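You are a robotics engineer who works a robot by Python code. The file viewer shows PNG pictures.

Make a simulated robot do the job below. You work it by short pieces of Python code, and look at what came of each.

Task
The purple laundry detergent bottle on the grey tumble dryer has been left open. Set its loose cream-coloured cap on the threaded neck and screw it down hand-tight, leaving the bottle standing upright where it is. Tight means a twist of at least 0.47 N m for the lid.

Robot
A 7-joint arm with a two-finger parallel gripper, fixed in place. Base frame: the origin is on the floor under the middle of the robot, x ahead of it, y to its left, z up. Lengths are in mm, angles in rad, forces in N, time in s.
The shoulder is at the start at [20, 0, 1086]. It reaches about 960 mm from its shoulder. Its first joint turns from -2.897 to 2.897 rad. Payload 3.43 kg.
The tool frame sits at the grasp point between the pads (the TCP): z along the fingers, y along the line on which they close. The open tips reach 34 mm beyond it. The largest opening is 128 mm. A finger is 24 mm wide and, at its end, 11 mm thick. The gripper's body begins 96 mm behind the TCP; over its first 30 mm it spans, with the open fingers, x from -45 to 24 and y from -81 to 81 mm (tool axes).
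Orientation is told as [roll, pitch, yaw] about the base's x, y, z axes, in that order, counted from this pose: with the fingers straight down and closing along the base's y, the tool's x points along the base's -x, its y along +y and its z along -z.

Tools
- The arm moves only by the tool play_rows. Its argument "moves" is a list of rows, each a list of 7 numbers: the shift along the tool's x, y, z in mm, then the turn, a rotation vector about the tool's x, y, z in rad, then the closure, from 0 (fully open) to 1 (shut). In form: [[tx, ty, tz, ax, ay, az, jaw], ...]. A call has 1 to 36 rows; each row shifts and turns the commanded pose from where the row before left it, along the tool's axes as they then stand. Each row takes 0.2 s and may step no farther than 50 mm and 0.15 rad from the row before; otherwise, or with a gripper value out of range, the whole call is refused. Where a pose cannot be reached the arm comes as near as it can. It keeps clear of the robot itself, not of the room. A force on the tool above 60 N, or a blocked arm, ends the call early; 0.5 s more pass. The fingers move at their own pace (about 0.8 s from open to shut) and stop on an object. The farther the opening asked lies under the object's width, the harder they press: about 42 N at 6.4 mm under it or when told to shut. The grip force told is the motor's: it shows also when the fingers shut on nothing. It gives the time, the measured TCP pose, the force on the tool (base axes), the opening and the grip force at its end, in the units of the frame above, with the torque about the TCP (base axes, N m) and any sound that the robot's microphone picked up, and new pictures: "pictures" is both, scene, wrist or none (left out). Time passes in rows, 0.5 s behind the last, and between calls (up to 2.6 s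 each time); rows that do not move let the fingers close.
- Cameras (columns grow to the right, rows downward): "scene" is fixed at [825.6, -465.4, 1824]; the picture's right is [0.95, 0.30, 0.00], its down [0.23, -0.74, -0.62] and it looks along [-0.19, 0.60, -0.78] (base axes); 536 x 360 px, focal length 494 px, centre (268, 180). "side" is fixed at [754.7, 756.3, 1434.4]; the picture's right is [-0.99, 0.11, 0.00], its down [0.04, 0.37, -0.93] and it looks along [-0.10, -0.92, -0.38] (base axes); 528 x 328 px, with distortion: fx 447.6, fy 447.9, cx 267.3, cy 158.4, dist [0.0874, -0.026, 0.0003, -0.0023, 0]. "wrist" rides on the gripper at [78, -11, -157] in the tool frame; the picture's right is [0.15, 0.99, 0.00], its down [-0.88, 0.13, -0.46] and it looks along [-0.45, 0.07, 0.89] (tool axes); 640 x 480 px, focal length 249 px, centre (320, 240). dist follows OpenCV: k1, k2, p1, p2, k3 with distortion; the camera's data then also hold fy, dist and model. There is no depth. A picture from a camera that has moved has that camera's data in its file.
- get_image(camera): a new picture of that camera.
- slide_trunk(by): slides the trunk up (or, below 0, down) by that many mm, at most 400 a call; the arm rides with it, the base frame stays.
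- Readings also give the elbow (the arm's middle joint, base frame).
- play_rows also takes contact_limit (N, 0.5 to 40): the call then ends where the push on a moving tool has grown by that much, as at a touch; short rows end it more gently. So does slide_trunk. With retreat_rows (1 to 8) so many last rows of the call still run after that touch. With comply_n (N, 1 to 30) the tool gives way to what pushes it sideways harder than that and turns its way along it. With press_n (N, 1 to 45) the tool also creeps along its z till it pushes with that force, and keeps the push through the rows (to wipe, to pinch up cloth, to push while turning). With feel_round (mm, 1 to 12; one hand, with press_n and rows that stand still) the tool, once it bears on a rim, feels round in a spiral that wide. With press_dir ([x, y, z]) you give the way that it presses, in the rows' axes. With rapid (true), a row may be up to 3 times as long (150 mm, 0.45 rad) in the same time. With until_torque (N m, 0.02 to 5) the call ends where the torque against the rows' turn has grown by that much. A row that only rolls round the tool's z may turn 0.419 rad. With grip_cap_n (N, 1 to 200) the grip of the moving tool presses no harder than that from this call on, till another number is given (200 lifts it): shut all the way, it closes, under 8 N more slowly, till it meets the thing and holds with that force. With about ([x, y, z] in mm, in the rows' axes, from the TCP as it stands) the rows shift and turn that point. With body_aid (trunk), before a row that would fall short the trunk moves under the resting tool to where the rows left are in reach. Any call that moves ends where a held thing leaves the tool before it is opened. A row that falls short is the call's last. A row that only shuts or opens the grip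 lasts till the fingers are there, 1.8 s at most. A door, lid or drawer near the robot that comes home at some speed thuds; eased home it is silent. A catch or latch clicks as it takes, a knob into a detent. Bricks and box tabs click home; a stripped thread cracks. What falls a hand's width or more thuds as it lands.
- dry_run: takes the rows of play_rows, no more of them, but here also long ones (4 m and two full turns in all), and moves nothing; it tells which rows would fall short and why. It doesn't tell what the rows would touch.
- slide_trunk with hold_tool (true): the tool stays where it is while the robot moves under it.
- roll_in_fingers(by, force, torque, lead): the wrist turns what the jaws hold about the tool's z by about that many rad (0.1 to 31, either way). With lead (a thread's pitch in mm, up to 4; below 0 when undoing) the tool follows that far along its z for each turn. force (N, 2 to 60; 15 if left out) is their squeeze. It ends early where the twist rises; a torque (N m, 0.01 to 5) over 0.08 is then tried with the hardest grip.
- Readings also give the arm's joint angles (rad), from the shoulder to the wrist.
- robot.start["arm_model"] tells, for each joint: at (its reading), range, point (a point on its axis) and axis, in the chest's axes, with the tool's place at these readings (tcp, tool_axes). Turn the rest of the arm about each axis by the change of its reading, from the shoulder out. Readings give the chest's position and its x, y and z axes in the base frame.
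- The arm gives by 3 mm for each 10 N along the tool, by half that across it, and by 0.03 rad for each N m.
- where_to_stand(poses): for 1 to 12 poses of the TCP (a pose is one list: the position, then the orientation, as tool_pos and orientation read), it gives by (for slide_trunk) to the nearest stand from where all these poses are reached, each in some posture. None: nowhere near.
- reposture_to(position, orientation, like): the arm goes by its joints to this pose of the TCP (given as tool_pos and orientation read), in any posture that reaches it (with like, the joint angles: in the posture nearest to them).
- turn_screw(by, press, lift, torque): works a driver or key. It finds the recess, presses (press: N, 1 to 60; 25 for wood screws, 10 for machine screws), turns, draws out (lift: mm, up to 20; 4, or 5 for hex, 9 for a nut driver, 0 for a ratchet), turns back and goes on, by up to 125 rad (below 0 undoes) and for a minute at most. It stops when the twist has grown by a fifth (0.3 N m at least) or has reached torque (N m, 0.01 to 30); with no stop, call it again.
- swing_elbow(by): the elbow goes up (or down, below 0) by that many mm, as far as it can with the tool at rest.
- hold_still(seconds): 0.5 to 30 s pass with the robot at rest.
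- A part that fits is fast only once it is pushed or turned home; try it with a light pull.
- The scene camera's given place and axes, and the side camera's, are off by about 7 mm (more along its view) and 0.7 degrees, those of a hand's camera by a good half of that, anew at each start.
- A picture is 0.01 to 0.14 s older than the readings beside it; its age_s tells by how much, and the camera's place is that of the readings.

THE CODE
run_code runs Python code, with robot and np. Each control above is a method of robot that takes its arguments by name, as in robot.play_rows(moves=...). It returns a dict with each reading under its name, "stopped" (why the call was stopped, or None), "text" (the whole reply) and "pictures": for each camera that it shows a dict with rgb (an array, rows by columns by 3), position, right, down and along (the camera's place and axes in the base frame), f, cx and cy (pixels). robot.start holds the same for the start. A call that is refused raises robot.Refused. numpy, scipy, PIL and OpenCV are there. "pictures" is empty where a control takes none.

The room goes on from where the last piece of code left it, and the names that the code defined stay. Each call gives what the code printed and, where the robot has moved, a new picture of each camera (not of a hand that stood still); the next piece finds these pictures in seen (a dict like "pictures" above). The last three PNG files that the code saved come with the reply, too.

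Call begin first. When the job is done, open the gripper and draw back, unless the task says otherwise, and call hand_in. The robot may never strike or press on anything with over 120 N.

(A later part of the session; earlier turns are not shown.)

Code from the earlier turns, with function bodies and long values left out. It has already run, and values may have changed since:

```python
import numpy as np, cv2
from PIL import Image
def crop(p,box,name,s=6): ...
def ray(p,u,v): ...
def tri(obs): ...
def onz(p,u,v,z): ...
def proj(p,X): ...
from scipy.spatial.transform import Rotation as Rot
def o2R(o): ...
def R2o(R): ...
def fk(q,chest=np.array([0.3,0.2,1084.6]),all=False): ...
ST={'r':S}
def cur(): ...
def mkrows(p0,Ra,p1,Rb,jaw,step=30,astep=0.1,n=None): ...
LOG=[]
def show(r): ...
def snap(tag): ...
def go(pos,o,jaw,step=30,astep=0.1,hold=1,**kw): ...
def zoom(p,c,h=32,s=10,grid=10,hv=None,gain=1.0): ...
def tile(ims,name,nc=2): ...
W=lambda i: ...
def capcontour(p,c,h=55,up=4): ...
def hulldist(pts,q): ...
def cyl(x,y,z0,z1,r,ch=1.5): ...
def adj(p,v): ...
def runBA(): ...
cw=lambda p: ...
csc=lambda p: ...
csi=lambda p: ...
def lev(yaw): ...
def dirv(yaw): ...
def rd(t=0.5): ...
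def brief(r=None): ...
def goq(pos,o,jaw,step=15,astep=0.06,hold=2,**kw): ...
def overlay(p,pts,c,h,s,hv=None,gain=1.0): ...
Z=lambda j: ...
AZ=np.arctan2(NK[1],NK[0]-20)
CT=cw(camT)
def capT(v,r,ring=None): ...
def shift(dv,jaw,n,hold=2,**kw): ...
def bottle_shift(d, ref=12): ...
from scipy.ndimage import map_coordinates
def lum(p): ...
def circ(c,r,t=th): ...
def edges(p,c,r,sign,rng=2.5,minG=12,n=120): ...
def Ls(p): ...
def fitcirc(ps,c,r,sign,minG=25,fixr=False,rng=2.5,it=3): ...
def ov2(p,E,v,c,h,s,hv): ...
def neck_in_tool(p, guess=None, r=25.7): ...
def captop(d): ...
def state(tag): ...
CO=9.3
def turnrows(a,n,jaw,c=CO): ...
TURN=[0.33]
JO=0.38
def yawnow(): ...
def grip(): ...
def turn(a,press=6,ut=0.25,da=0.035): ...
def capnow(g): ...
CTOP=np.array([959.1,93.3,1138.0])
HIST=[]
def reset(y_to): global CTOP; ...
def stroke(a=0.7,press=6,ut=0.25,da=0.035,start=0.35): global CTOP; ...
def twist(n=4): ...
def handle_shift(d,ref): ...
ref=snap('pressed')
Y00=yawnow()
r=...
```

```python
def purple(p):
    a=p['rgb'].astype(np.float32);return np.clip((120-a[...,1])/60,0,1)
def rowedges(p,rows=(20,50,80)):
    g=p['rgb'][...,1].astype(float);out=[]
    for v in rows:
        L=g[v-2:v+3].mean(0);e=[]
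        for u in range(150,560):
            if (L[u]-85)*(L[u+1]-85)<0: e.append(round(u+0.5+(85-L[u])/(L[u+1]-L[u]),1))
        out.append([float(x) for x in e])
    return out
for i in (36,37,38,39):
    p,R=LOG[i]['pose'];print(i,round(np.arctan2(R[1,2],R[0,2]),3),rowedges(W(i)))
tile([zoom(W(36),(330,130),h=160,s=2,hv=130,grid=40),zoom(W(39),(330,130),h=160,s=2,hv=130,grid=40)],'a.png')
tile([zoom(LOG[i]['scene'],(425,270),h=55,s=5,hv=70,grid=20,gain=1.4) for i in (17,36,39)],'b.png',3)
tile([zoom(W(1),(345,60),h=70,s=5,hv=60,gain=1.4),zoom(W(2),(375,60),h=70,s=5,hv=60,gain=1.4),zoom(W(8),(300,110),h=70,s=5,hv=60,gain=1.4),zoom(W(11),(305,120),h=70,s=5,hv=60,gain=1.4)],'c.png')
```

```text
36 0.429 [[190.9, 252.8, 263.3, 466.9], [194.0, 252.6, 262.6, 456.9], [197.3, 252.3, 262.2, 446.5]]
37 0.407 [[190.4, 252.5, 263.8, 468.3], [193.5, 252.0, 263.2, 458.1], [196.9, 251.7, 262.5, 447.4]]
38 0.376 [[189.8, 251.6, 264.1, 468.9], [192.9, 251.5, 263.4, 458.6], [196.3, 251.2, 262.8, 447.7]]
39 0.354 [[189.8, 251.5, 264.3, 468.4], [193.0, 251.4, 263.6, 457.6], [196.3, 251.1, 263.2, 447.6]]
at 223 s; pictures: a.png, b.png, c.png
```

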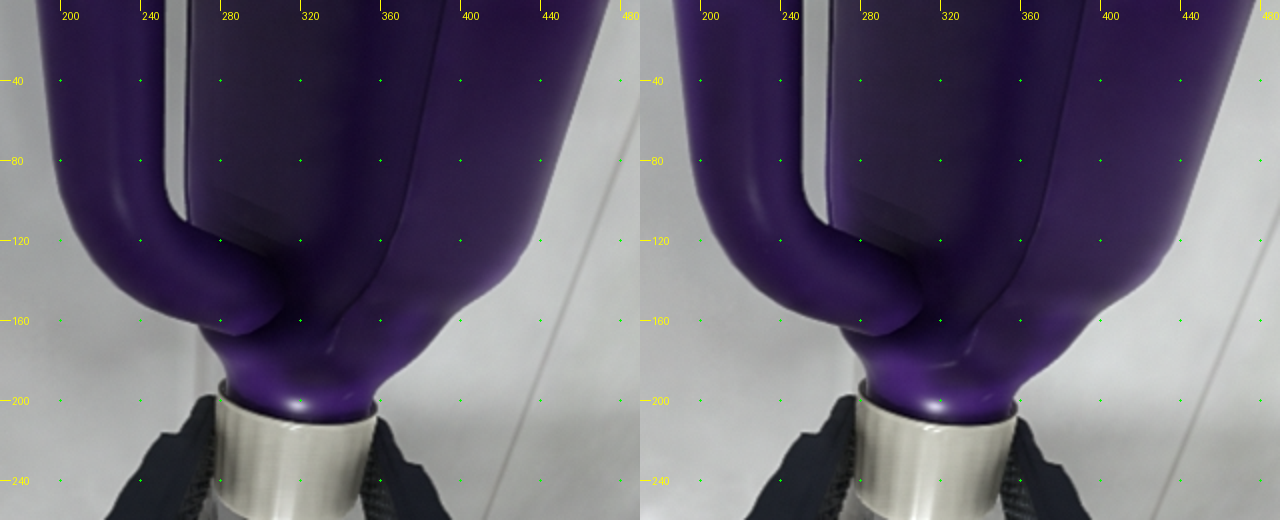

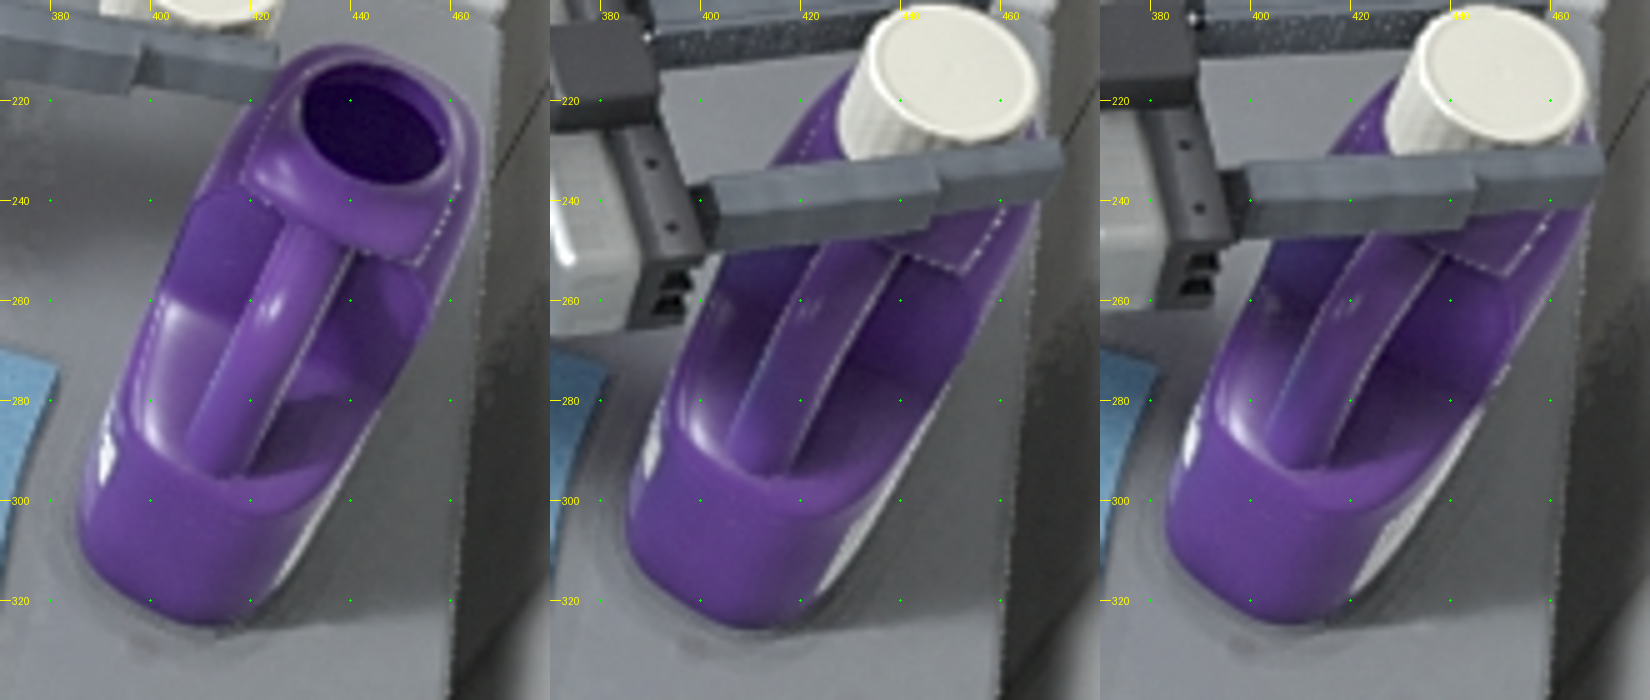

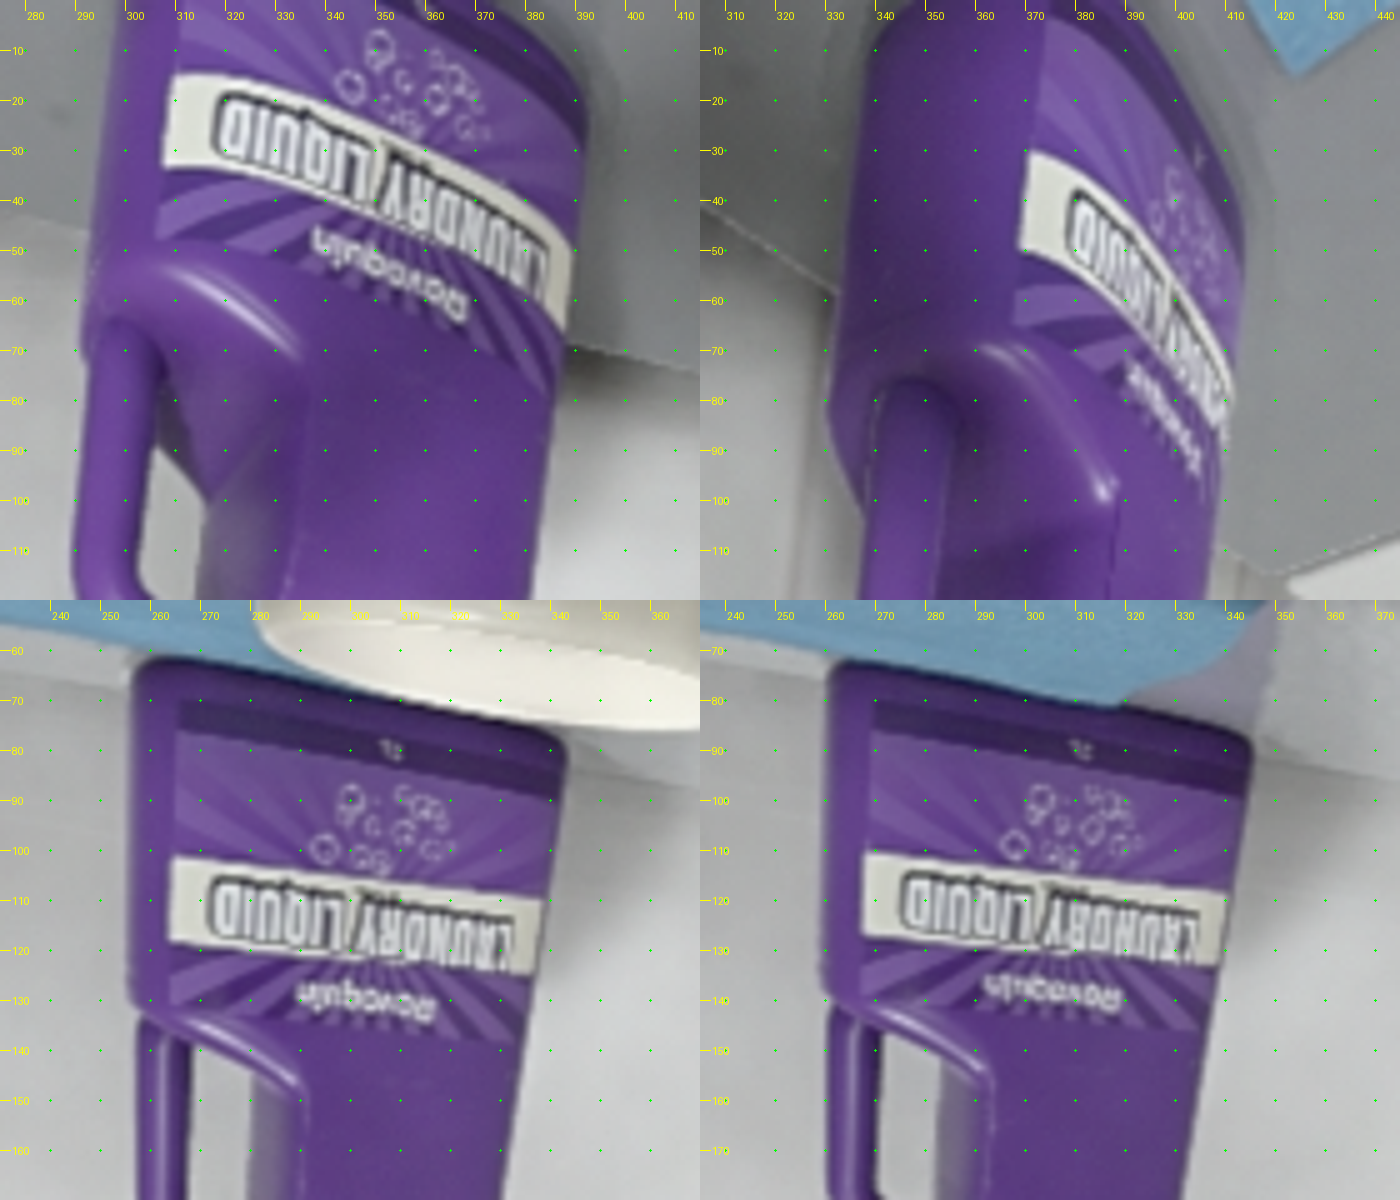

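```python
def pm(p):
    a=p['rgb'].astype(int)
    m=((a[...,2]-a[...,1]>14)&(a[...,0]-a[...,1]>4)).astype(np.uint8)
    m=cv2.morphologyEx(m,cv2.MORPH_CLOSE,np.ones((3,3),np.uint8))
    n,l,st,_=cv2.connectedComponentsWithStats(m);big=[k for k in range(1,n) if st[k,4]>150]
    pts=np.argwhere(np.isin(l,big))[:,::-1].astype(np.int32);out=np.zeros_like(m);cv2.fillConvexPoly(out,cv2.convexHull(pts),1);return out
views=[cw(W(i)) for i in (1,2,3,8,11)]+[csc(LOG[17]['scene']),csi(LOG[17]['side'])]
gx,gy=np.meshgrid(np.arange(860,1060,1.),np.arange(-20,220,1.))
ims=[]
for z in (865,930,1000):
    P=np.c_[gx.ravel(),gy.ravel(),np.full(gx.size,z)];ok=np.ones(len(P),bool)
    for p in views:
        m=pm(p);U=np.floor(proj(p,P)).astype(int);ins=(U[:,0]>=0)&(U[:,1]>=1)&(U[:,0]<m.shape[1])&(U[:,1]<m.shape[0]-1)
        o=np.ones(len(P),bool);o[ins]=m[U[ins,1],U[ins,0]]>0;ok&=o
    Q=P[ok,:2];print(z,cv2.minAreaRect(Q.astype(np.float32)),Q.mean(0))
    im=np.dstack([ok.reshape(gx.shape)*200]*3).astype(np.uint8);cv2.circle(im,(958-860,96+20),25,(255,0,0));ims.append(cv2.resize(im[::-1],None,fx=2,fy=2))
tile(ims,'a.png',3)
for k in range(8):
    r=rd(0.5);print(r['ft_force'],r['mean force'],r['torque'])
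```

```text
865 ((956.4616088867188, 96.19226837158203), (171.3970184326172, 102.17898559570312), 70.34617614746094) [960.88720379  98.31381178]
930 ((956.2808837890625, 95.30602264404297), (169.3863983154297, 105.5465316772461), 72.47443389892578) [958.61891117  96.8471142 ]
1000 ((957.9312744140625, 96.7055435180664), (164.87779235839844, 101.52608489990234), 73.49564361572266) [959.24335891 100.05858914]
[0.9, -5.0, 24.1] [0.78, -5.3, 24.58] [-0.07, -0.26, 0.12]
[1.5, -5.1, 23.3] [0.86, -4.97, 25.0] [-0.13, -0.28, 0.11]
[0.1, -4.8, 24.5] [0.67, -5.21, 24.78] [-0.11, -0.27, 0.1]
[0.7, -4.5, 23.8] [1.05, -4.66, 24.57] [-0.1, -0.27, 0.08]
[0.1, -5.1, 25.2] [0.41, -5.03, 24.46] [-0.14, -0.24, 0.11]
[-0.1, -5.4, 24.1] [0.62, -4.58, 24.08] [-0.1, -0.28, 0.07]
[0.1, -4.8, 25.1] [0.76, -4.78, 24.62] [-0.12, -0.3, 0.09]
[1.1, -4.6, 24.5] [0.44, -4.84, 24.43] [-0.12, -0.28, 0.07]
at 227 s; pictures: scene, wrist, side, a.png
```

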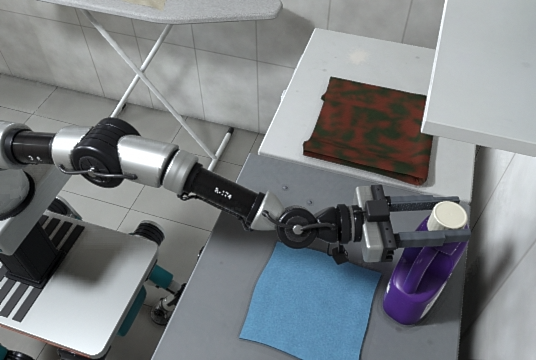

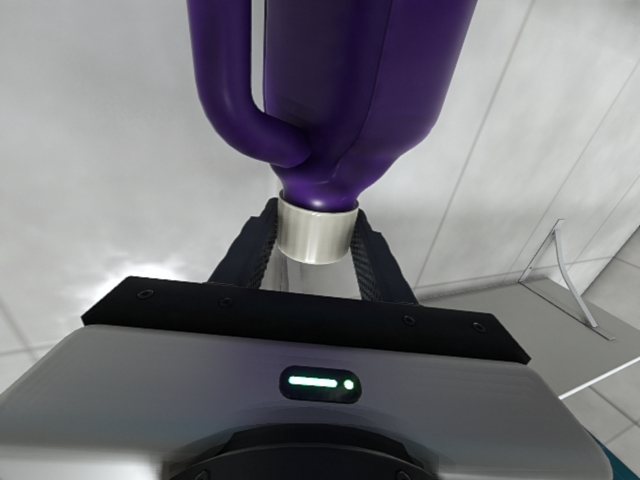

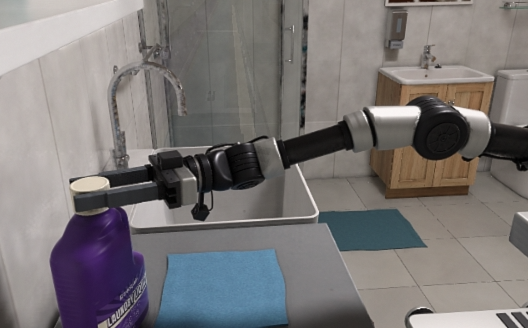

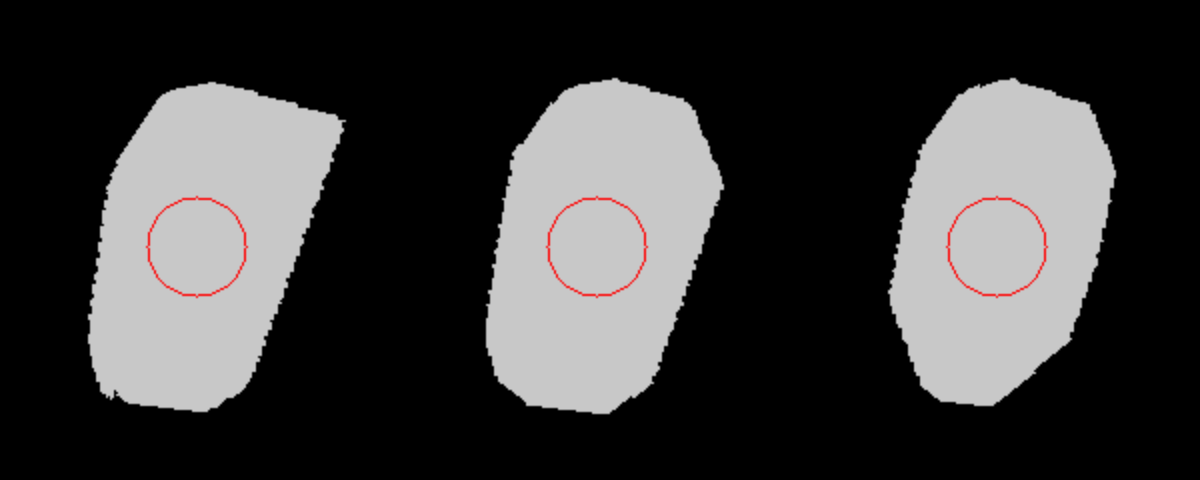

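```python
def wrench(n=2):
    Fs=[];Ts=[]
    for k in range(n):
        r=rd(0.5);Fs.append(r['mean force']);Ts.append(r['torque'])
    return np.mean(Fs,0),np.mean(Ts,0)
def cop(F,T):
    p,R=cur();c=p+CO*R[:,2];B=np.r_[c[:2],850]
    M=np.cross((p-B)*1e-3,-F)-T;Nn=F[2]+11.5
    return np.array([-M[1]/Nn*-1,-M[0]/Nn])*1e3, -M[2]
def report(n=2):
    F,T=wrench(n);c,tw=cop(F,T);print('   F',F.round(1),'T',T.round(2),'cop',c.round(0),'twist %.2f'%tw,'yaw %.3f'%yawnow());return F,T,c,tw
def balance(press,it=4,tol=10):
    for k in range(it):
        F,T,c,tw=report()
        if np.linalg.norm(c)<tol: return F,T,c,tw
        dv=-c/30.;dv=dv*min(1,1.0/np.linalg.norm(dv));p,R=cur();t=R.T@np.r_[dv,0]
        r=robot.play_rows(moves=[[0,float(t[1])/2,float(t[2])/2,0,0,0,1]]*2+[Z(1)],press_n=press,press_dir=[1,0,0]);ST['r']=r
        assert r['stopped'] is None,r['text']
    return report()
balance(25)
r=robot.play_rows(moves=[Z(1)]*8,press_n=33,press_dir=[1,0,0]);brief(r);balance(33,2)
r=robot.play_rows(moves=[Z(1)]*8,press_n=40,press_dir=[1,0,0]);brief(r);balance(40)
ref2=snap('p40');print(rowedges(ref2['wrist']),handle_shift(ref2,LOG[17]))
Image.fromarray(zoom(ref2['wrist'],(320,205),h=70,s=7,hv=70)).save('a.png')
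```

```text
F [ 0.4 -5.1 24.6] T [-0.12 -0.26  0.06] cop [-2. 33.] twist 0.10 yaw 0.353
   F [-0.1 -3.2 24.5] T [-0.1  -0.28  0.02] cop [ 2. 19.] twist 0.05 yaw 0.352
   F [-0.7 -1.9 25.3] T [-0.09 -0.23  0.  ] cop [6. 9.] twist 0.02 yaw 0.355
   F [ 2.  -1.2 24.4] T [-0.08 -0.26 -0.01] cop [-14.   5.] twist 0.01 yaw 0.354
   F [-1.1 -0.8 26.1] T [ 0.   -0.11 -0.01] cop [5. 4.] twist -0.01 yaw 0.352
stop None p [ 949.3   90.1 1121.1] yaw 0.346 up_y -0.005 up_z 0.035 F [-1.0, -3.2, 31.8] T [-0.12, -0.08, -0.14] w 56.2 38.2 q [-0.04, 1.216, -0.105, 0.649, -0.777, -0.49, 0.826] ch 1085.1
   F [ 1.1 -2.2 33. ] T [-0.06 -0.13 -0.14] cop [-10.  10.] twist -0.11 yaw 0.347
   F [-0.3 -0.7 33.5] T [-0.12 -0.17 -0.18] cop [-1. -1.] twist -0.17 yaw 0.345
stop None p [ 949.3   90.1 1121. ] yaw 0.346 up_y -0.004 up_z 0.047 F [2.6, -1.4, 39.0] T [-0.11, 0.05, -0.24] w 56.2 38.1 q [-0.038, 1.225, -0.101, 0.641, -0.766, -0.499, 0.815] ch 1085.1
   F [ 2.  -1.7 38.7] T [ 0.04 -0.32 -0.08] cop [-11.   8.] twist -0.06 yaw 0.349
   F [ 2.  -2.  39.3] T [ 0.02 -0.18 -0.18] cop [-14.   8.] twist -0.15 yaw 0.351
   F [-2.7 -1.  39.3] T [ 0.03 -0.26 -0.16] cop [13.  4.] twist -0.16 yaw 0.349
   F [-2.6 -0.8 39.4] T [ 0.03 -0.26 -0.16] cop [12.  3.] twist -0.17 yaw 0.350
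   F [ 1.3 -0.8 39.7] T [ 0.   -0.27 -0.14] cop [-8.  2.] twist -0.13 yaw 0.351
snap 40 p40
[[187.9, 251.0, 264.4, 473.6], [191.2, 250.9, 263.8, 462.5], [194.8, 250.7, 263.3, 451.2]] [[-2.99, -0.78], [-2.36, 3.95], [-3.19, -0.83]]
at 251 s; pictures: scene, wrist, side, a.png
```

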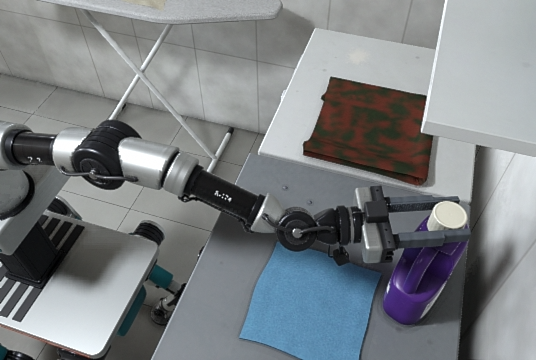

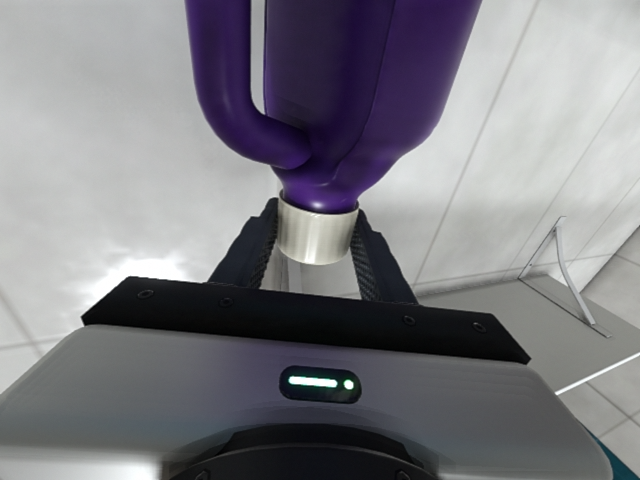

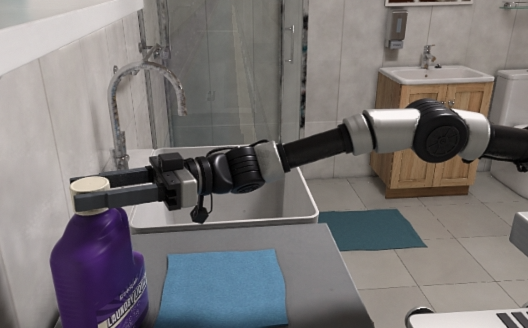

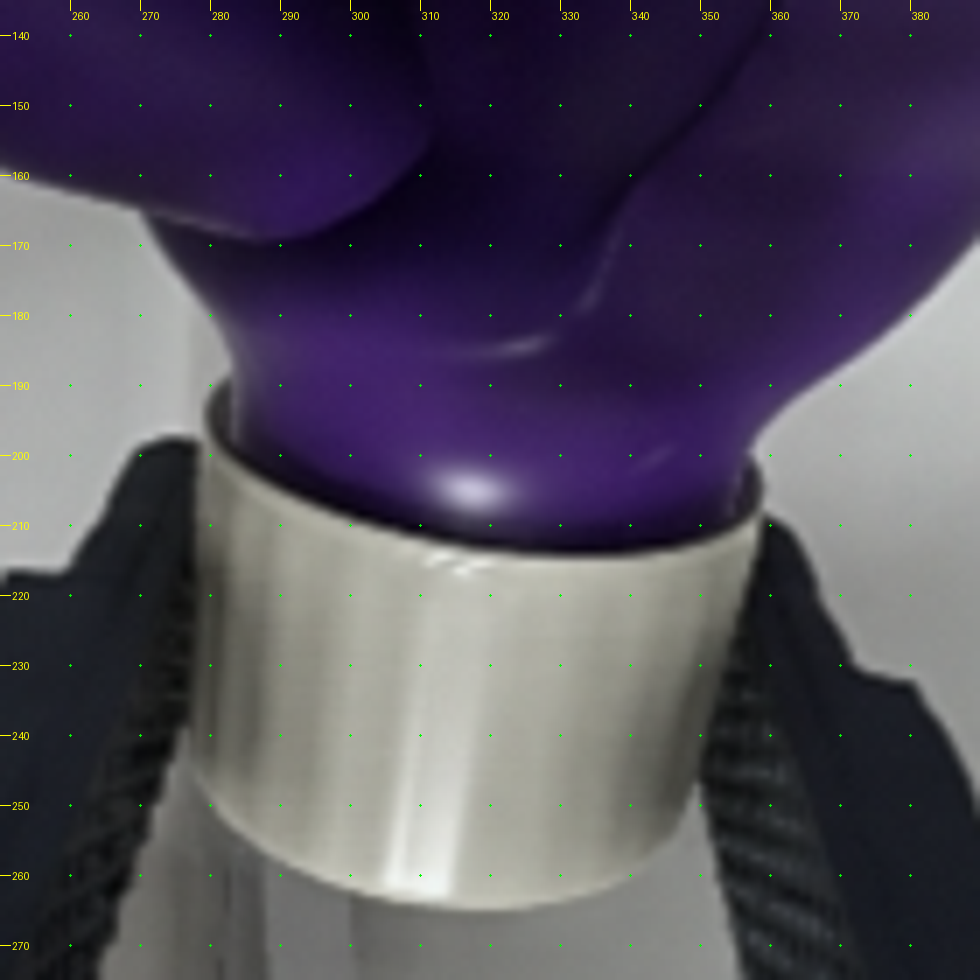

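```python
def tighten(a,n,press,ut):
    y0=yawnow()
    r=robot.play_rows(moves=[[0,0,0,a/n,0,0,1]]*n,about=[0,0,CO],press_n=press,press_dir=[1,0,0],until_torque=ut);brief(r)
    c,tw=cop(np.array(r['ft_force']),np.array(r['torque']));print('  end cop',c.round(0),'twist %.2f'%tw,'hand turned %.3f'%(y0-yawnow()))
    for l in r['text'].split('\n'):
        if 'sound' in l or 'heard' in l or 'crack' in l: print(l)
    d=snap('t');print(rowedges(d['wrist']),handle_shift(d,ref2));report();return r
r=tighten(0.12,12,40,0.72)
```

```text
stop None p [ 947.6   90.8 1121.3] yaw 0.243 up_y -0.004 up_z 0.054 F [2.0, -1.7, 38.2] T [-0.06, -0.21, 0.42] w 56.2 38.1 q [-0.093, 1.187, -0.134, 0.73, -0.45, -0.457, 0.543] ch 1085.6
  end cop [-14.   6.] twist 0.44 hand turned 0.108
snap 41 t
[[182.3, 242.5, 269.6, 480.0], [186.1, 242.9, 268.8, 468.7], [189.9, 243.3, 268.1, 457.9]] [[-0.05, -0.02], [0.32, -0.79], [0.04, -0.07]]
   F [ 1.5 -1.9 38. ] T [-0.05 -0.29  0.26] cop [-9.  8.] twist 0.29 yaw 0.237
at 255 s; pictures: scene, wrist, side
```

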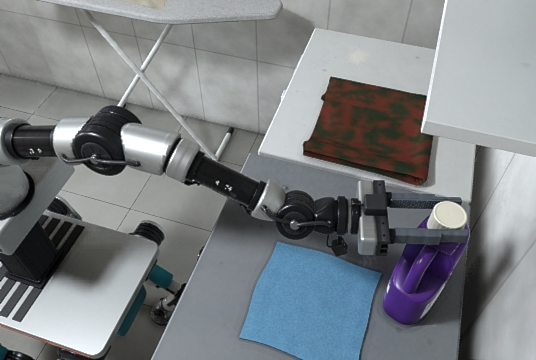

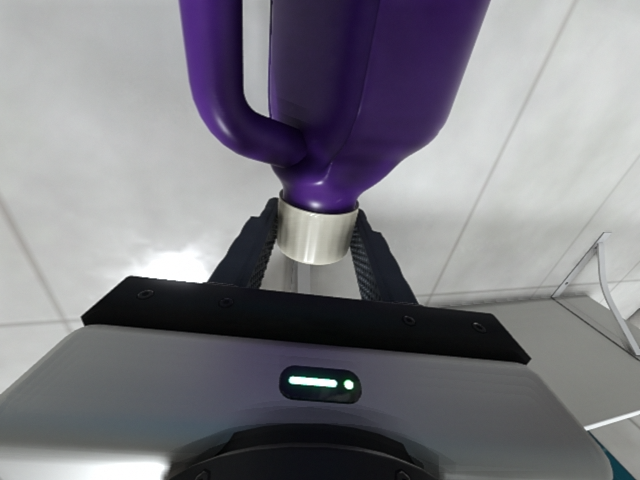

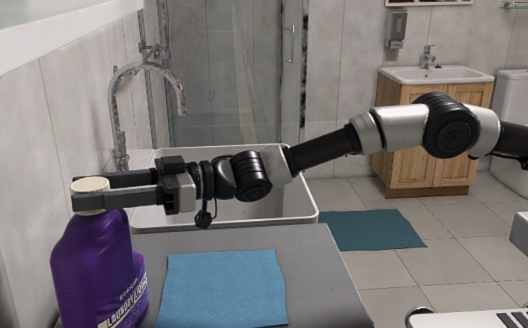

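```python
F,T,c,tw=report()
r=tighten(0.10,12,42,round(0.72-tw,2))
tile([zoom(W(i),(318,228),h=48,s=6,hv=42) for i in (40,41,42)],'a.png',3)
```

```text
F [ 0.9 -1.3 38.3] T [-0.02 -0.29  0.2 ] cop [-6.  5.] twist 0.21 yaw 0.235
stop stopped in row 12: the arm was blocked; the commanded pose is now the measured one p [ 950.7   92.  1120.6] yaw 0.144 up_y 0.003 up_z 0.057 F [-2.9, -0.7, 4.5] T [0.04, 0.08, 0.0] w 55.8 36.3 q [-0.164, 1.173, -0.227, 0.763, -0.14, -0.429, 0.342] ch 1084.6
  end cop [41. 14.] twist 0.00 hand turned 0.091
snap 42 t
[[176.9, 236.4, 273.6, 275.2, 276.4, 487.2], [181.2, 237.1, 272.9, 274.2, 275.1, 476.2], [185.5, 237.9, 272.1, 273.0, 274.5, 464.9]] [[0.41, -0.09], [1.39, -1.11], [-1.37, -0.4]]
   F [-3.2 -2.1  4.4] T [ 0.04  0.12 -0.01] cop [45. 38.] twist 0.01 yaw 0.147
at 262 s; pictures: scene, wrist, side, a.png
```

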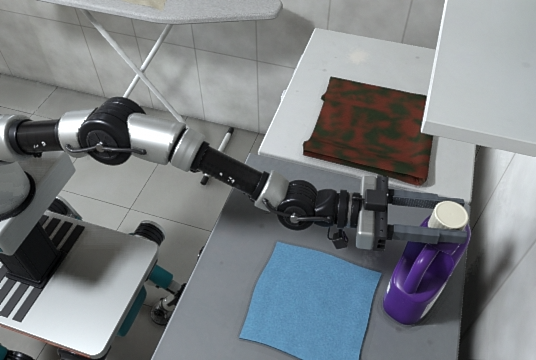

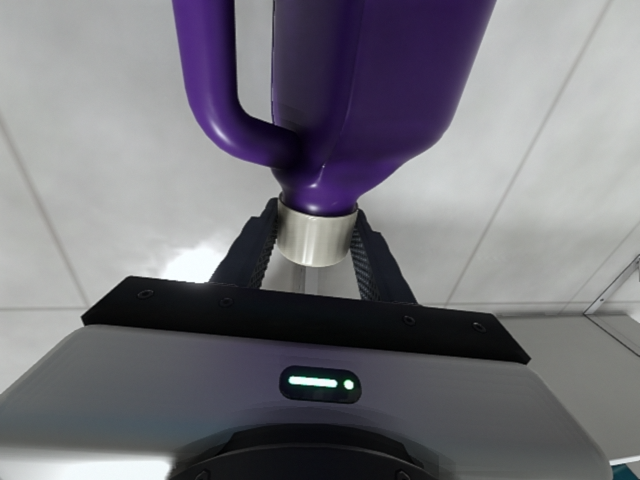

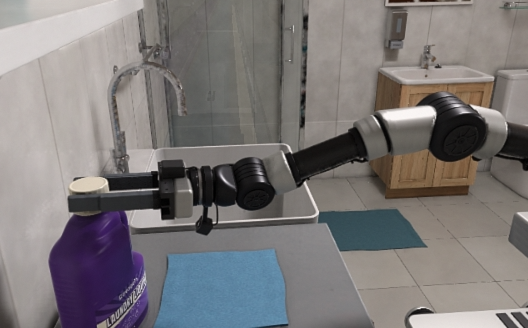

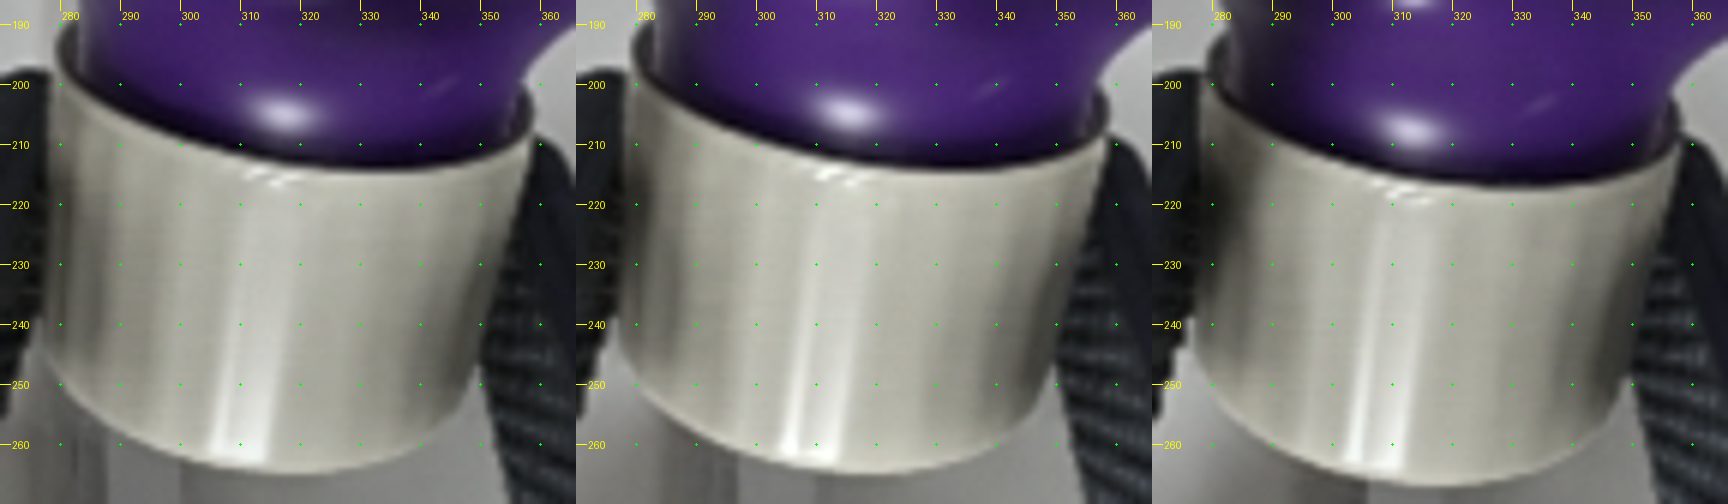

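```python
shift([-1.2,-0.8,0],1,3);report()
def unwrap(p,xb=24,zc=9.4):
    ang=np.linspace(-1.15,1.15,460);hs=np.linspace(8,32,25)
    A,Hh=np.meshgrid(ang,hs);P=np.c_[(xb-Hh).ravel(),(-0.2+28.2*np.sin(A)).ravel(),(zc-28.2*np.cos(A)).ravel()]
    U=proj(CT,P)-0.5;return ang,map_coordinates(lum(p),[U[:,1],U[:,0]],order=3).reshape(A.shape).mean(0)
from scipy.ndimage import gaussian_filter1d as gf
ids=[27,28,36,37,38,39,40,41,42]
img=np.full((len(ids)*120,920,3),255,np.uint8)
for k,i in enumerate(ids):
    a,v=unwrap(W(i));h=gf(v,2)-gf(v,14)
    img[k*120:k*120+40]=np.clip(128+np.repeat(h,2)*25,0,255)[None,:,None]
    cv2.polylines(img,[np.c_[np.arange(460)*2,k*120+80-np.clip(h*7,-38,38)].astype(np.int32)],False,(200,0,0));cv2.putText(img,str(i),(2,k*120+60),0,0.6,(0,0,255))
for x in range(60,920,40): cv2.line(img,(x,0),(x,img.shape[0]),(0,200,0),1) if (x-460)%200==0 else None
Image.fromarray(img).save('a.png')
```

```text
stop None p [ 949.    92.2 1120. ] yaw 0.148 up_y 0.006 up_z 0.062 F [-2.5, -1.3, 4.6] T [0.03, 0.02, -0.05] w 55.8 36.3 q [-0.166, 1.171, -0.227, 0.775, -0.131, -0.447, 0.339] ch 1085.8
   F [-2.9 -1.9  4.7] T [ 0.06  0.06 -0.02] cop [43. 35.] twist -0.01 yaw 0.149
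at 264 s; pictures: scene, wrist, side, a.png
```

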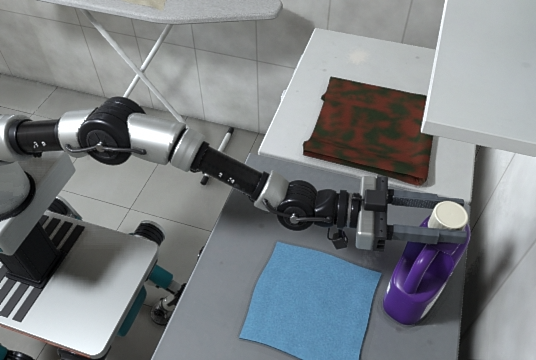

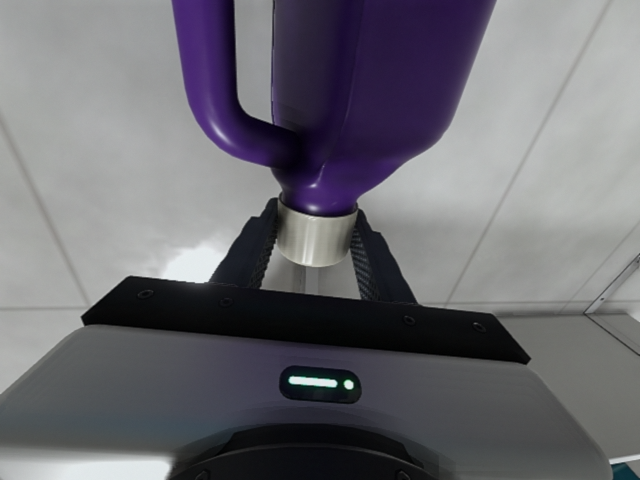

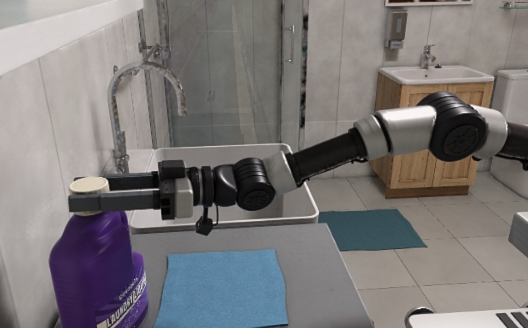

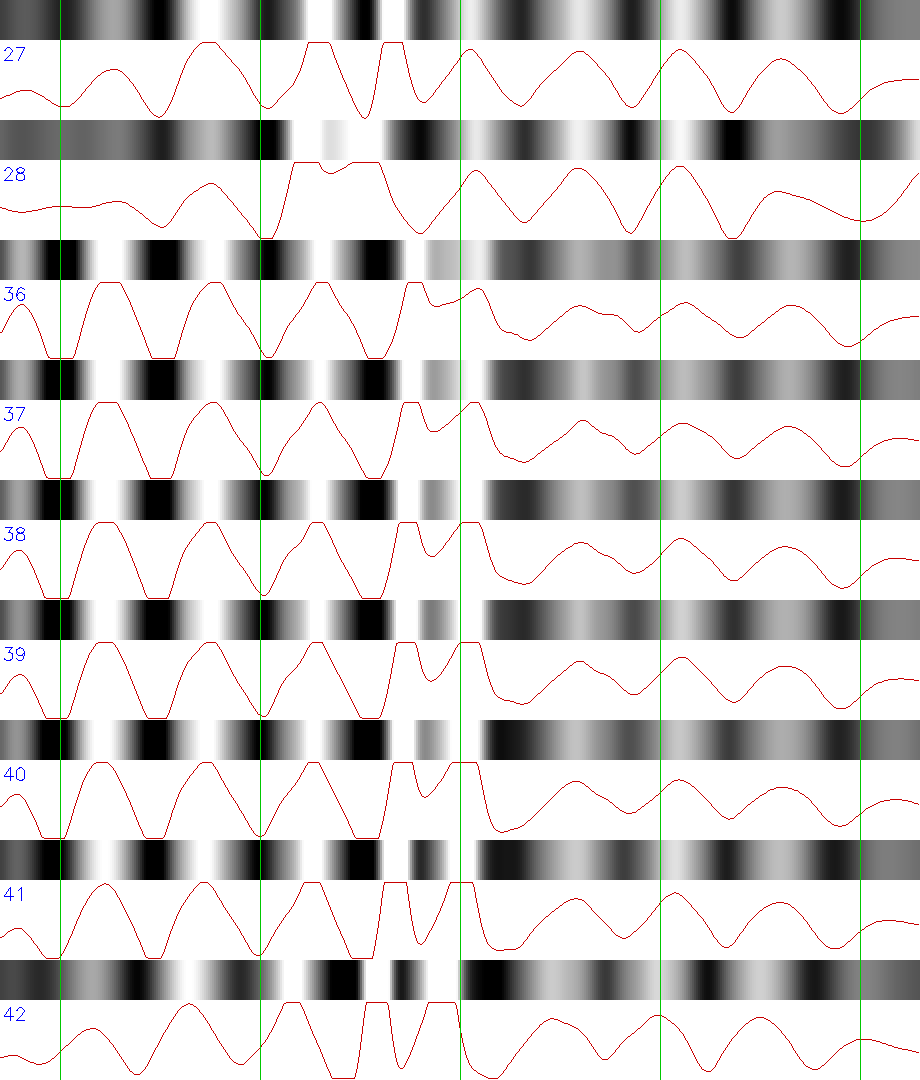

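```python
for k in range(4):
    F,T,c,tw=report(1)
    if np.hypot(F[0],F[1])<1.2: break
    dv=F[:2]/np.linalg.norm(F[:2])*1.0
    shift([dv[0],dv[1],0.2],1,2)
r=robot.play_rows(moves=[Z(0.56),Z(0.55),Z(0.5),Z(JO),Z(JO),Z(JO)]);brief(r)
p,R=cur();CTOP=capnow(np.array([959.9,92.6,1135.8]));print(CTOP)
goq(CTOP-[0,0,13.5]-CO*dirv(yawnow()),lev(yawnow()),JO,astep=0.02)
reset(AZ+0.3);d=snap('open2');print(handle_shift(d,LOG[17]),handle_shift(d,ref2))
Image.fromarray(zoom(d['wrist'],(320,205),h=70,s=7,hv=70)).save('a.png')
```

```text
F [-3.1 -2.   4.7] T [ 0.1  -0.04 -0.02] cop [51. 39.] twist -0.01 yaw 0.150
stop None p [ 948.5   92.1 1119.9] yaw 0.144 up_y 0.005 up_z 0.065 F [-0.7, -2.5, 5.2] T [0.06, -0.04, -0.02] w 55.8 35.8 q [-0.168, 1.169, -0.229, 0.782, -0.126, -0.454, 0.333] ch 1085.8
   F [-0.5 -1.9  4.8] T [ 0.02 -0.08 -0.07] cop [11. 33.] twist -0.05 yaw 0.147
stop None p [ 948.9   93.4 1120.5] yaw 0.149 up_y 0.004 up_z 0.065 F [1.1, 1.1, 3.8] T [0.04, -0.08, -0.07] w 55.7 35.9 q [-0.168, 1.168, -0.229, 0.785, -0.127, -0.456, 0.333] ch 1085.8
   F [2.3 1.4 3.9] T [ 0.06 -0.12 -0.08] cop [-34. -20.] twist -0.09 yaw 0.149
stop None p [ 949.4   93.3 1120.6] yaw 0.148 up_y 0.005 up_z 0.064 F [-1.8, -0.7, 2.9] T [0.03, -0.02, -0.05] w 55.7 35.4 q [-0.166, 1.171, -0.227, 0.778, -0.129, -0.449, 0.335] ch 1085.8
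   F [-2.3 -1.1  3.9] T [ 0.06 -0.01 -0.07] cop [39. 22.] twist -0.06 yaw 0.147
stop None p [ 949.1   93.3 1120.5] yaw 0.145 up_y 0.004 up_z 0.065 F [-0.2, 1.2, 4.4] T [0.04, -0.03, -0.07] w 55.7 35.7 q [-0.166, 1.169, -0.227, 0.782, -0.129, -0.452, 0.335] ch 1085.8
stop None p [ 949.    93.7 1120.3] yaw 0.150 up_y 0.004 up_z 0.064 F [-0.2, 0.4, 0.2] T [-0.01, 0.0, -0.02] w 79.6 0.0 q [-0.168, 1.168, -0.229, 0.787, -0.127, -0.454, 0.333] ch 1085.4
[ 958.00018888   93.42927875 1135.86291048]
stop None p [ 948.4   88.1 1118.8] yaw 0.147 up_y 0.001 up_z -0.006 F [0.4, 0.2, -0.7] T [-0.02, -0.04, 0.02] w 79.6 0.1 q [-0.15, 1.14, -0.197, 0.785, -0.223, -0.365, 0.387] ch 1085.4
cap (np.float64(4.4), [957.81, 91.87, 1136.05])
open  stop None p [ 948.7   87.2 1121.2] yaw 0.396 up_y -0.000 up_z 0.001 F [-0.2, -0.2, -0.3] T [0.03, 0.01, 0.03] w 79.7 0.0 q [0.017, 1.215, 0.009, 0.618, -1.04, -0.483, 0.976] ch 1085.4
snap 43 open2
[[-2.59, -0.06], [-5.05, 10.84], [-3.34, -1.74]] [[0.41, 0.7], [-2.79, 6.35], [-0.1, -0.37]]
at 279 s; pictures: scene, wrist, side, a.png
```

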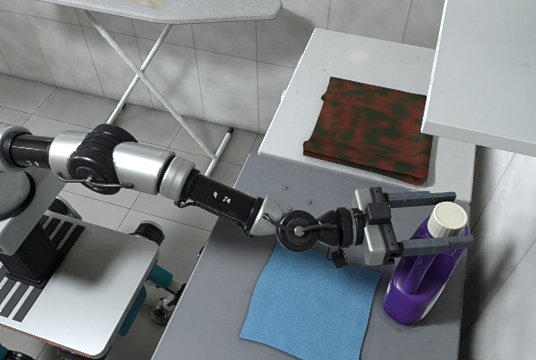

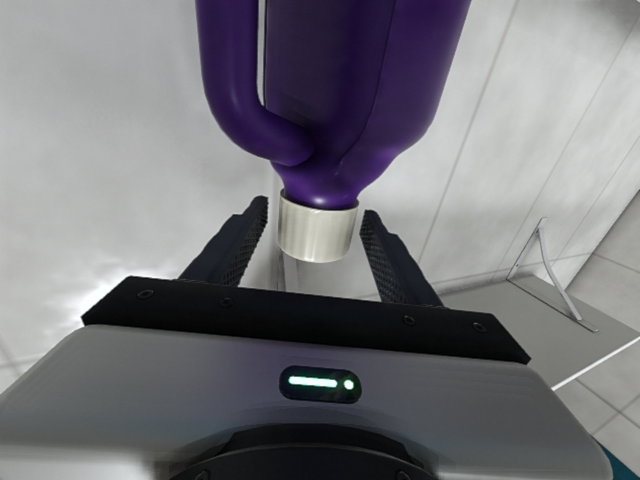

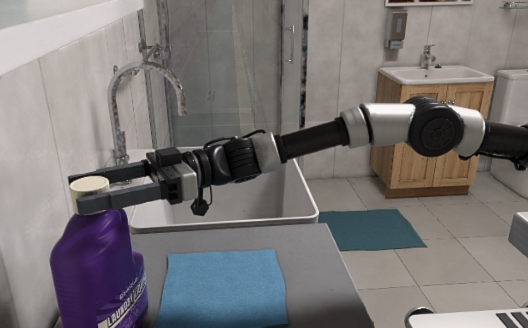

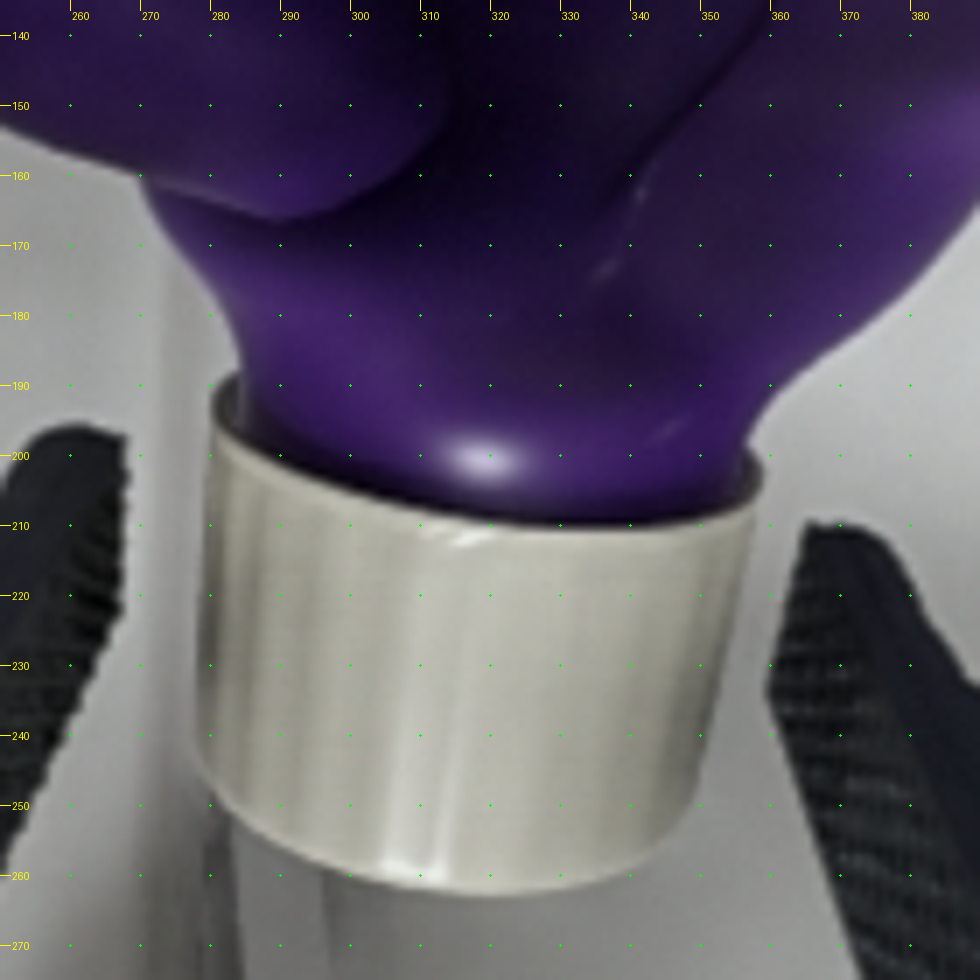

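```python
grip()
def ramp(p0,p1):
    a=(p1-p0)*0.0011
    r=robot.play_rows(moves=[[0,0,0,0,a/4,0,1]]*4+[Z(1)]*5,about=[0,0,CO],press_n=p1,press_dir=[1,0,0]);brief(r);return r
ramp(0,18);balance(18,2,tol=14)
ramp(18,34);F,T,c,tw=balance(34,3,tol=13)
ref2=snap('p34');I0=len(LOG)-1;print(rowedges(ref2['wrist']))
r=tighten(0.05,6,34,round(0.8-tw,2))
```

```text
grip  stop None p [ 948.8   88.1 1122. ] yaw 0.402 up_y -0.002 up_z 0.003 F [-1.0, 0.3, -0.1] T [0.02, 0.0, 0.01] w 56.8 37.5 q [0.017, 1.215, 0.01, 0.62, -1.037, -0.485, 0.97] ch 1085.4
stop None p [ 948.3   88.2 1122. ] yaw 0.402 up_y -0.003 up_z 0.004 F [3.4, 0.1, 18.9] T [0.09, -0.23, -0.04] w 56.8 38.4 q [0.016, 1.223, 0.007, 0.609, -1.04, -0.485, 0.977] ch 1085.7
   F [ 4.5  0.4 18.1] T [ 0.1  -0.24 -0.06] cop [-38.  -3.] twist -0.04 yaw 0.400
   F [ 1.7 -0.1 16.9] T [ 0.09 -0.15 -0.04] cop [-16.   2.] twist -0.03 yaw 0.398
   F [ 0.7  0.1 18.7] T [ 0.06 -0.12 -0.05] cop [-8. -1.] twist -0.05 yaw 0.401
stop None p [ 948.4   88.2 1121.9] yaw 0.401 up_y -0.003 up_z 0.005 F [4.9, -1.0, 35.0] T [0.09, -0.27, -0.14] w 56.8 38.8 q [0.014, 1.236, 0.003, 0.588, -1.056, -0.482, 0.998] ch 1085.7
   F [ 5.  -0.6 34. ] T [ 0.1  -0.33 -0.1 ] cop [-29.   3.] twist -0.08 yaw 0.401
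   F [ 2.5 -1.2 33.3] T [ 0.12 -0.29 -0.11] cop [-15.   7.] twist -0.09 yaw 0.403
   F [ 2.5 -1.2 33.3] T [ 0.11 -0.27 -0.11] cop [-16.   7.] twist -0.09 yaw 0.401
   F [-3.4 -0.5 33.5] T [ 0.11 -0.18 -0.15] cop [18.  3.] twist -0.16 yaw 0.402
snap 44 p34
[[196.8, 257.8, 264.1, 463.2], [199.4, 257.3, 263.3, 452.6], [202.3, 256.5, 262.5, 442.8]]
stop None p [ 948.    89.1 1119.9] yaw 0.373 up_y -0.002 up_z 0.003 F [2.0, -1.5, 34.0] T [0.09, -0.26, 0.53] w 56.8 37.8 q [0.009, 1.215, 0.016, 0.63, -0.983, -0.459, 0.915] ch 1085.7
  end cop [-13.   8.] twist 0.55 hand turned 0.029
snap 45 t
[[196.6, 257.6, 264.2, 462.9], [199.2, 256.8, 263.4, 453.2], [202.1, 256.2, 262.6, 443.0]] [[-0.95, -0.4], [-0.75, -0.46], [-0.06, -0.64]]
   F [ 1.2 -0.7 33.3] T [ 0.14 -0.23  0.52] cop [-9.  5.] twist 0.54 yaw 0.371
at 300 s; pictures: scene, wrist, side
```

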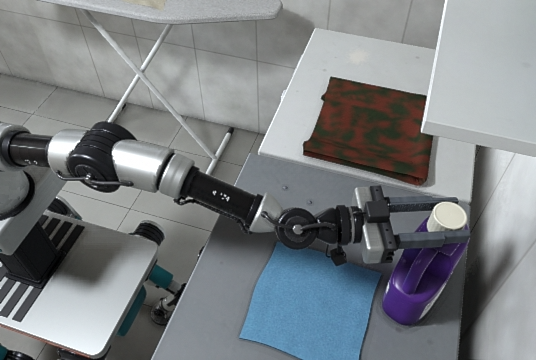

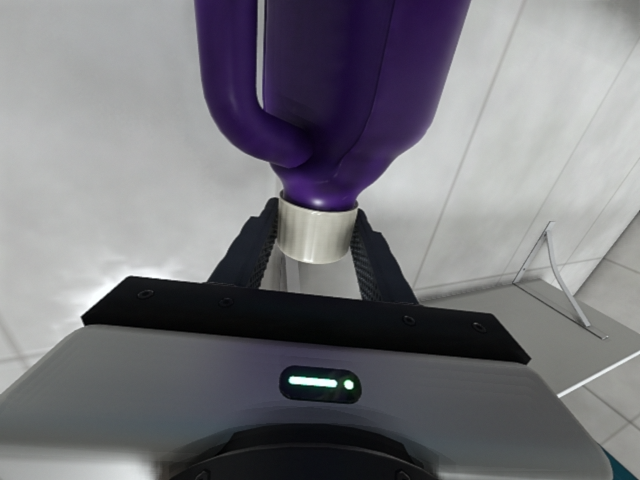

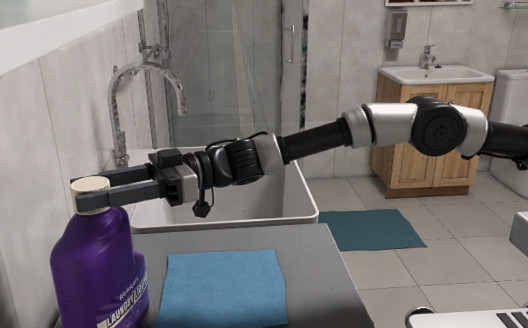

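```python
ramp(34,41);F,T,c,tw=balance(41,1,tol=16)
ref2=snap('p41');print(rowedges(ref2['wrist']))
r=tighten(0.05,6,41,round(0.85-tw,2))
def ribshift(i,j):
    a,v=unwrap(W(i));a,w=unwrap(W(j));h=gf(v,2)-gf(v,14);g=gf(w,2)-gf(w,14)
    m=(abs(a)<0.95)&((a<-0.3)|(a>0.2));ss=np.arange(-0.12,0.12,0.002)
    cs=[np.corrcoef(h[m],np.interp(a[m]+s_,a,g))[0,1] for s_ in ss];return round(ss[np.argmax(cs)],3),round(max(cs),2)
print([ribshift(I0,j) for j in range(I0+1,len(LOG))])
```

```text
stop None p [ 947.8   89.1 1119.8] yaw 0.366 up_y -0.002 up_z 0.004 F [3.6, -3.2, 41.6] T [0.1, -0.33, 0.34] w 56.8 38.0 q [0.007, 1.215, 0.017, 0.632, -0.967, -0.456, 0.897] ch 1086.1
   F [ 2.7 -1.8 40.7] T [ 0.15 -0.42  0.2 ] cop [-13.  10.] twist 0.23 yaw 0.363
   F [-2.7 -0.8 40.1] T [ 0.14 -0.27  0.25] cop [12.  4.] twist 0.25 yaw 0.362
snap 46 p41
[[196.5, 257.1, 264.6, 462.7], [199.1, 256.5, 263.9, 451.7], [201.9, 255.7, 263.2, 442.3]]
stop None p [ 946.9   89.1 1122.2] yaw 0.322 up_y -0.003 up_z 0.006 F [-0.7, -2.3, 40.9] T [0.12, -0.21, 0.59] w 56.8 38.3 q [-0.007, 1.19, 0.017, 0.681, -0.827, -0.426, 0.761] ch 1086.1
  end cop [ 1. 12.] twist 0.61 hand turned 0.040
snap 47 t
[[194.4, 254.6, 266.1, 465.8], [197.1, 253.8, 265.2, 455.8], [200.0, 253.5, 264.4, 445.5]] [[-0.38, -0.25], [-0.09, -0.56], [-0.03, -0.03]]
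   F [-0.1 -2.4 40.9] T [ 0.12 -0.2   0.56] cop [-2. 12.] twist 0.58 yaw 0.323
[(np.float64(0.0), np.float64(1.0)), (np.float64(-0.004), np.float64(1.0)), (np.float64(-0.006), np.float64(0.99))]
at 308 s; pictures: scene, wrist, side
```

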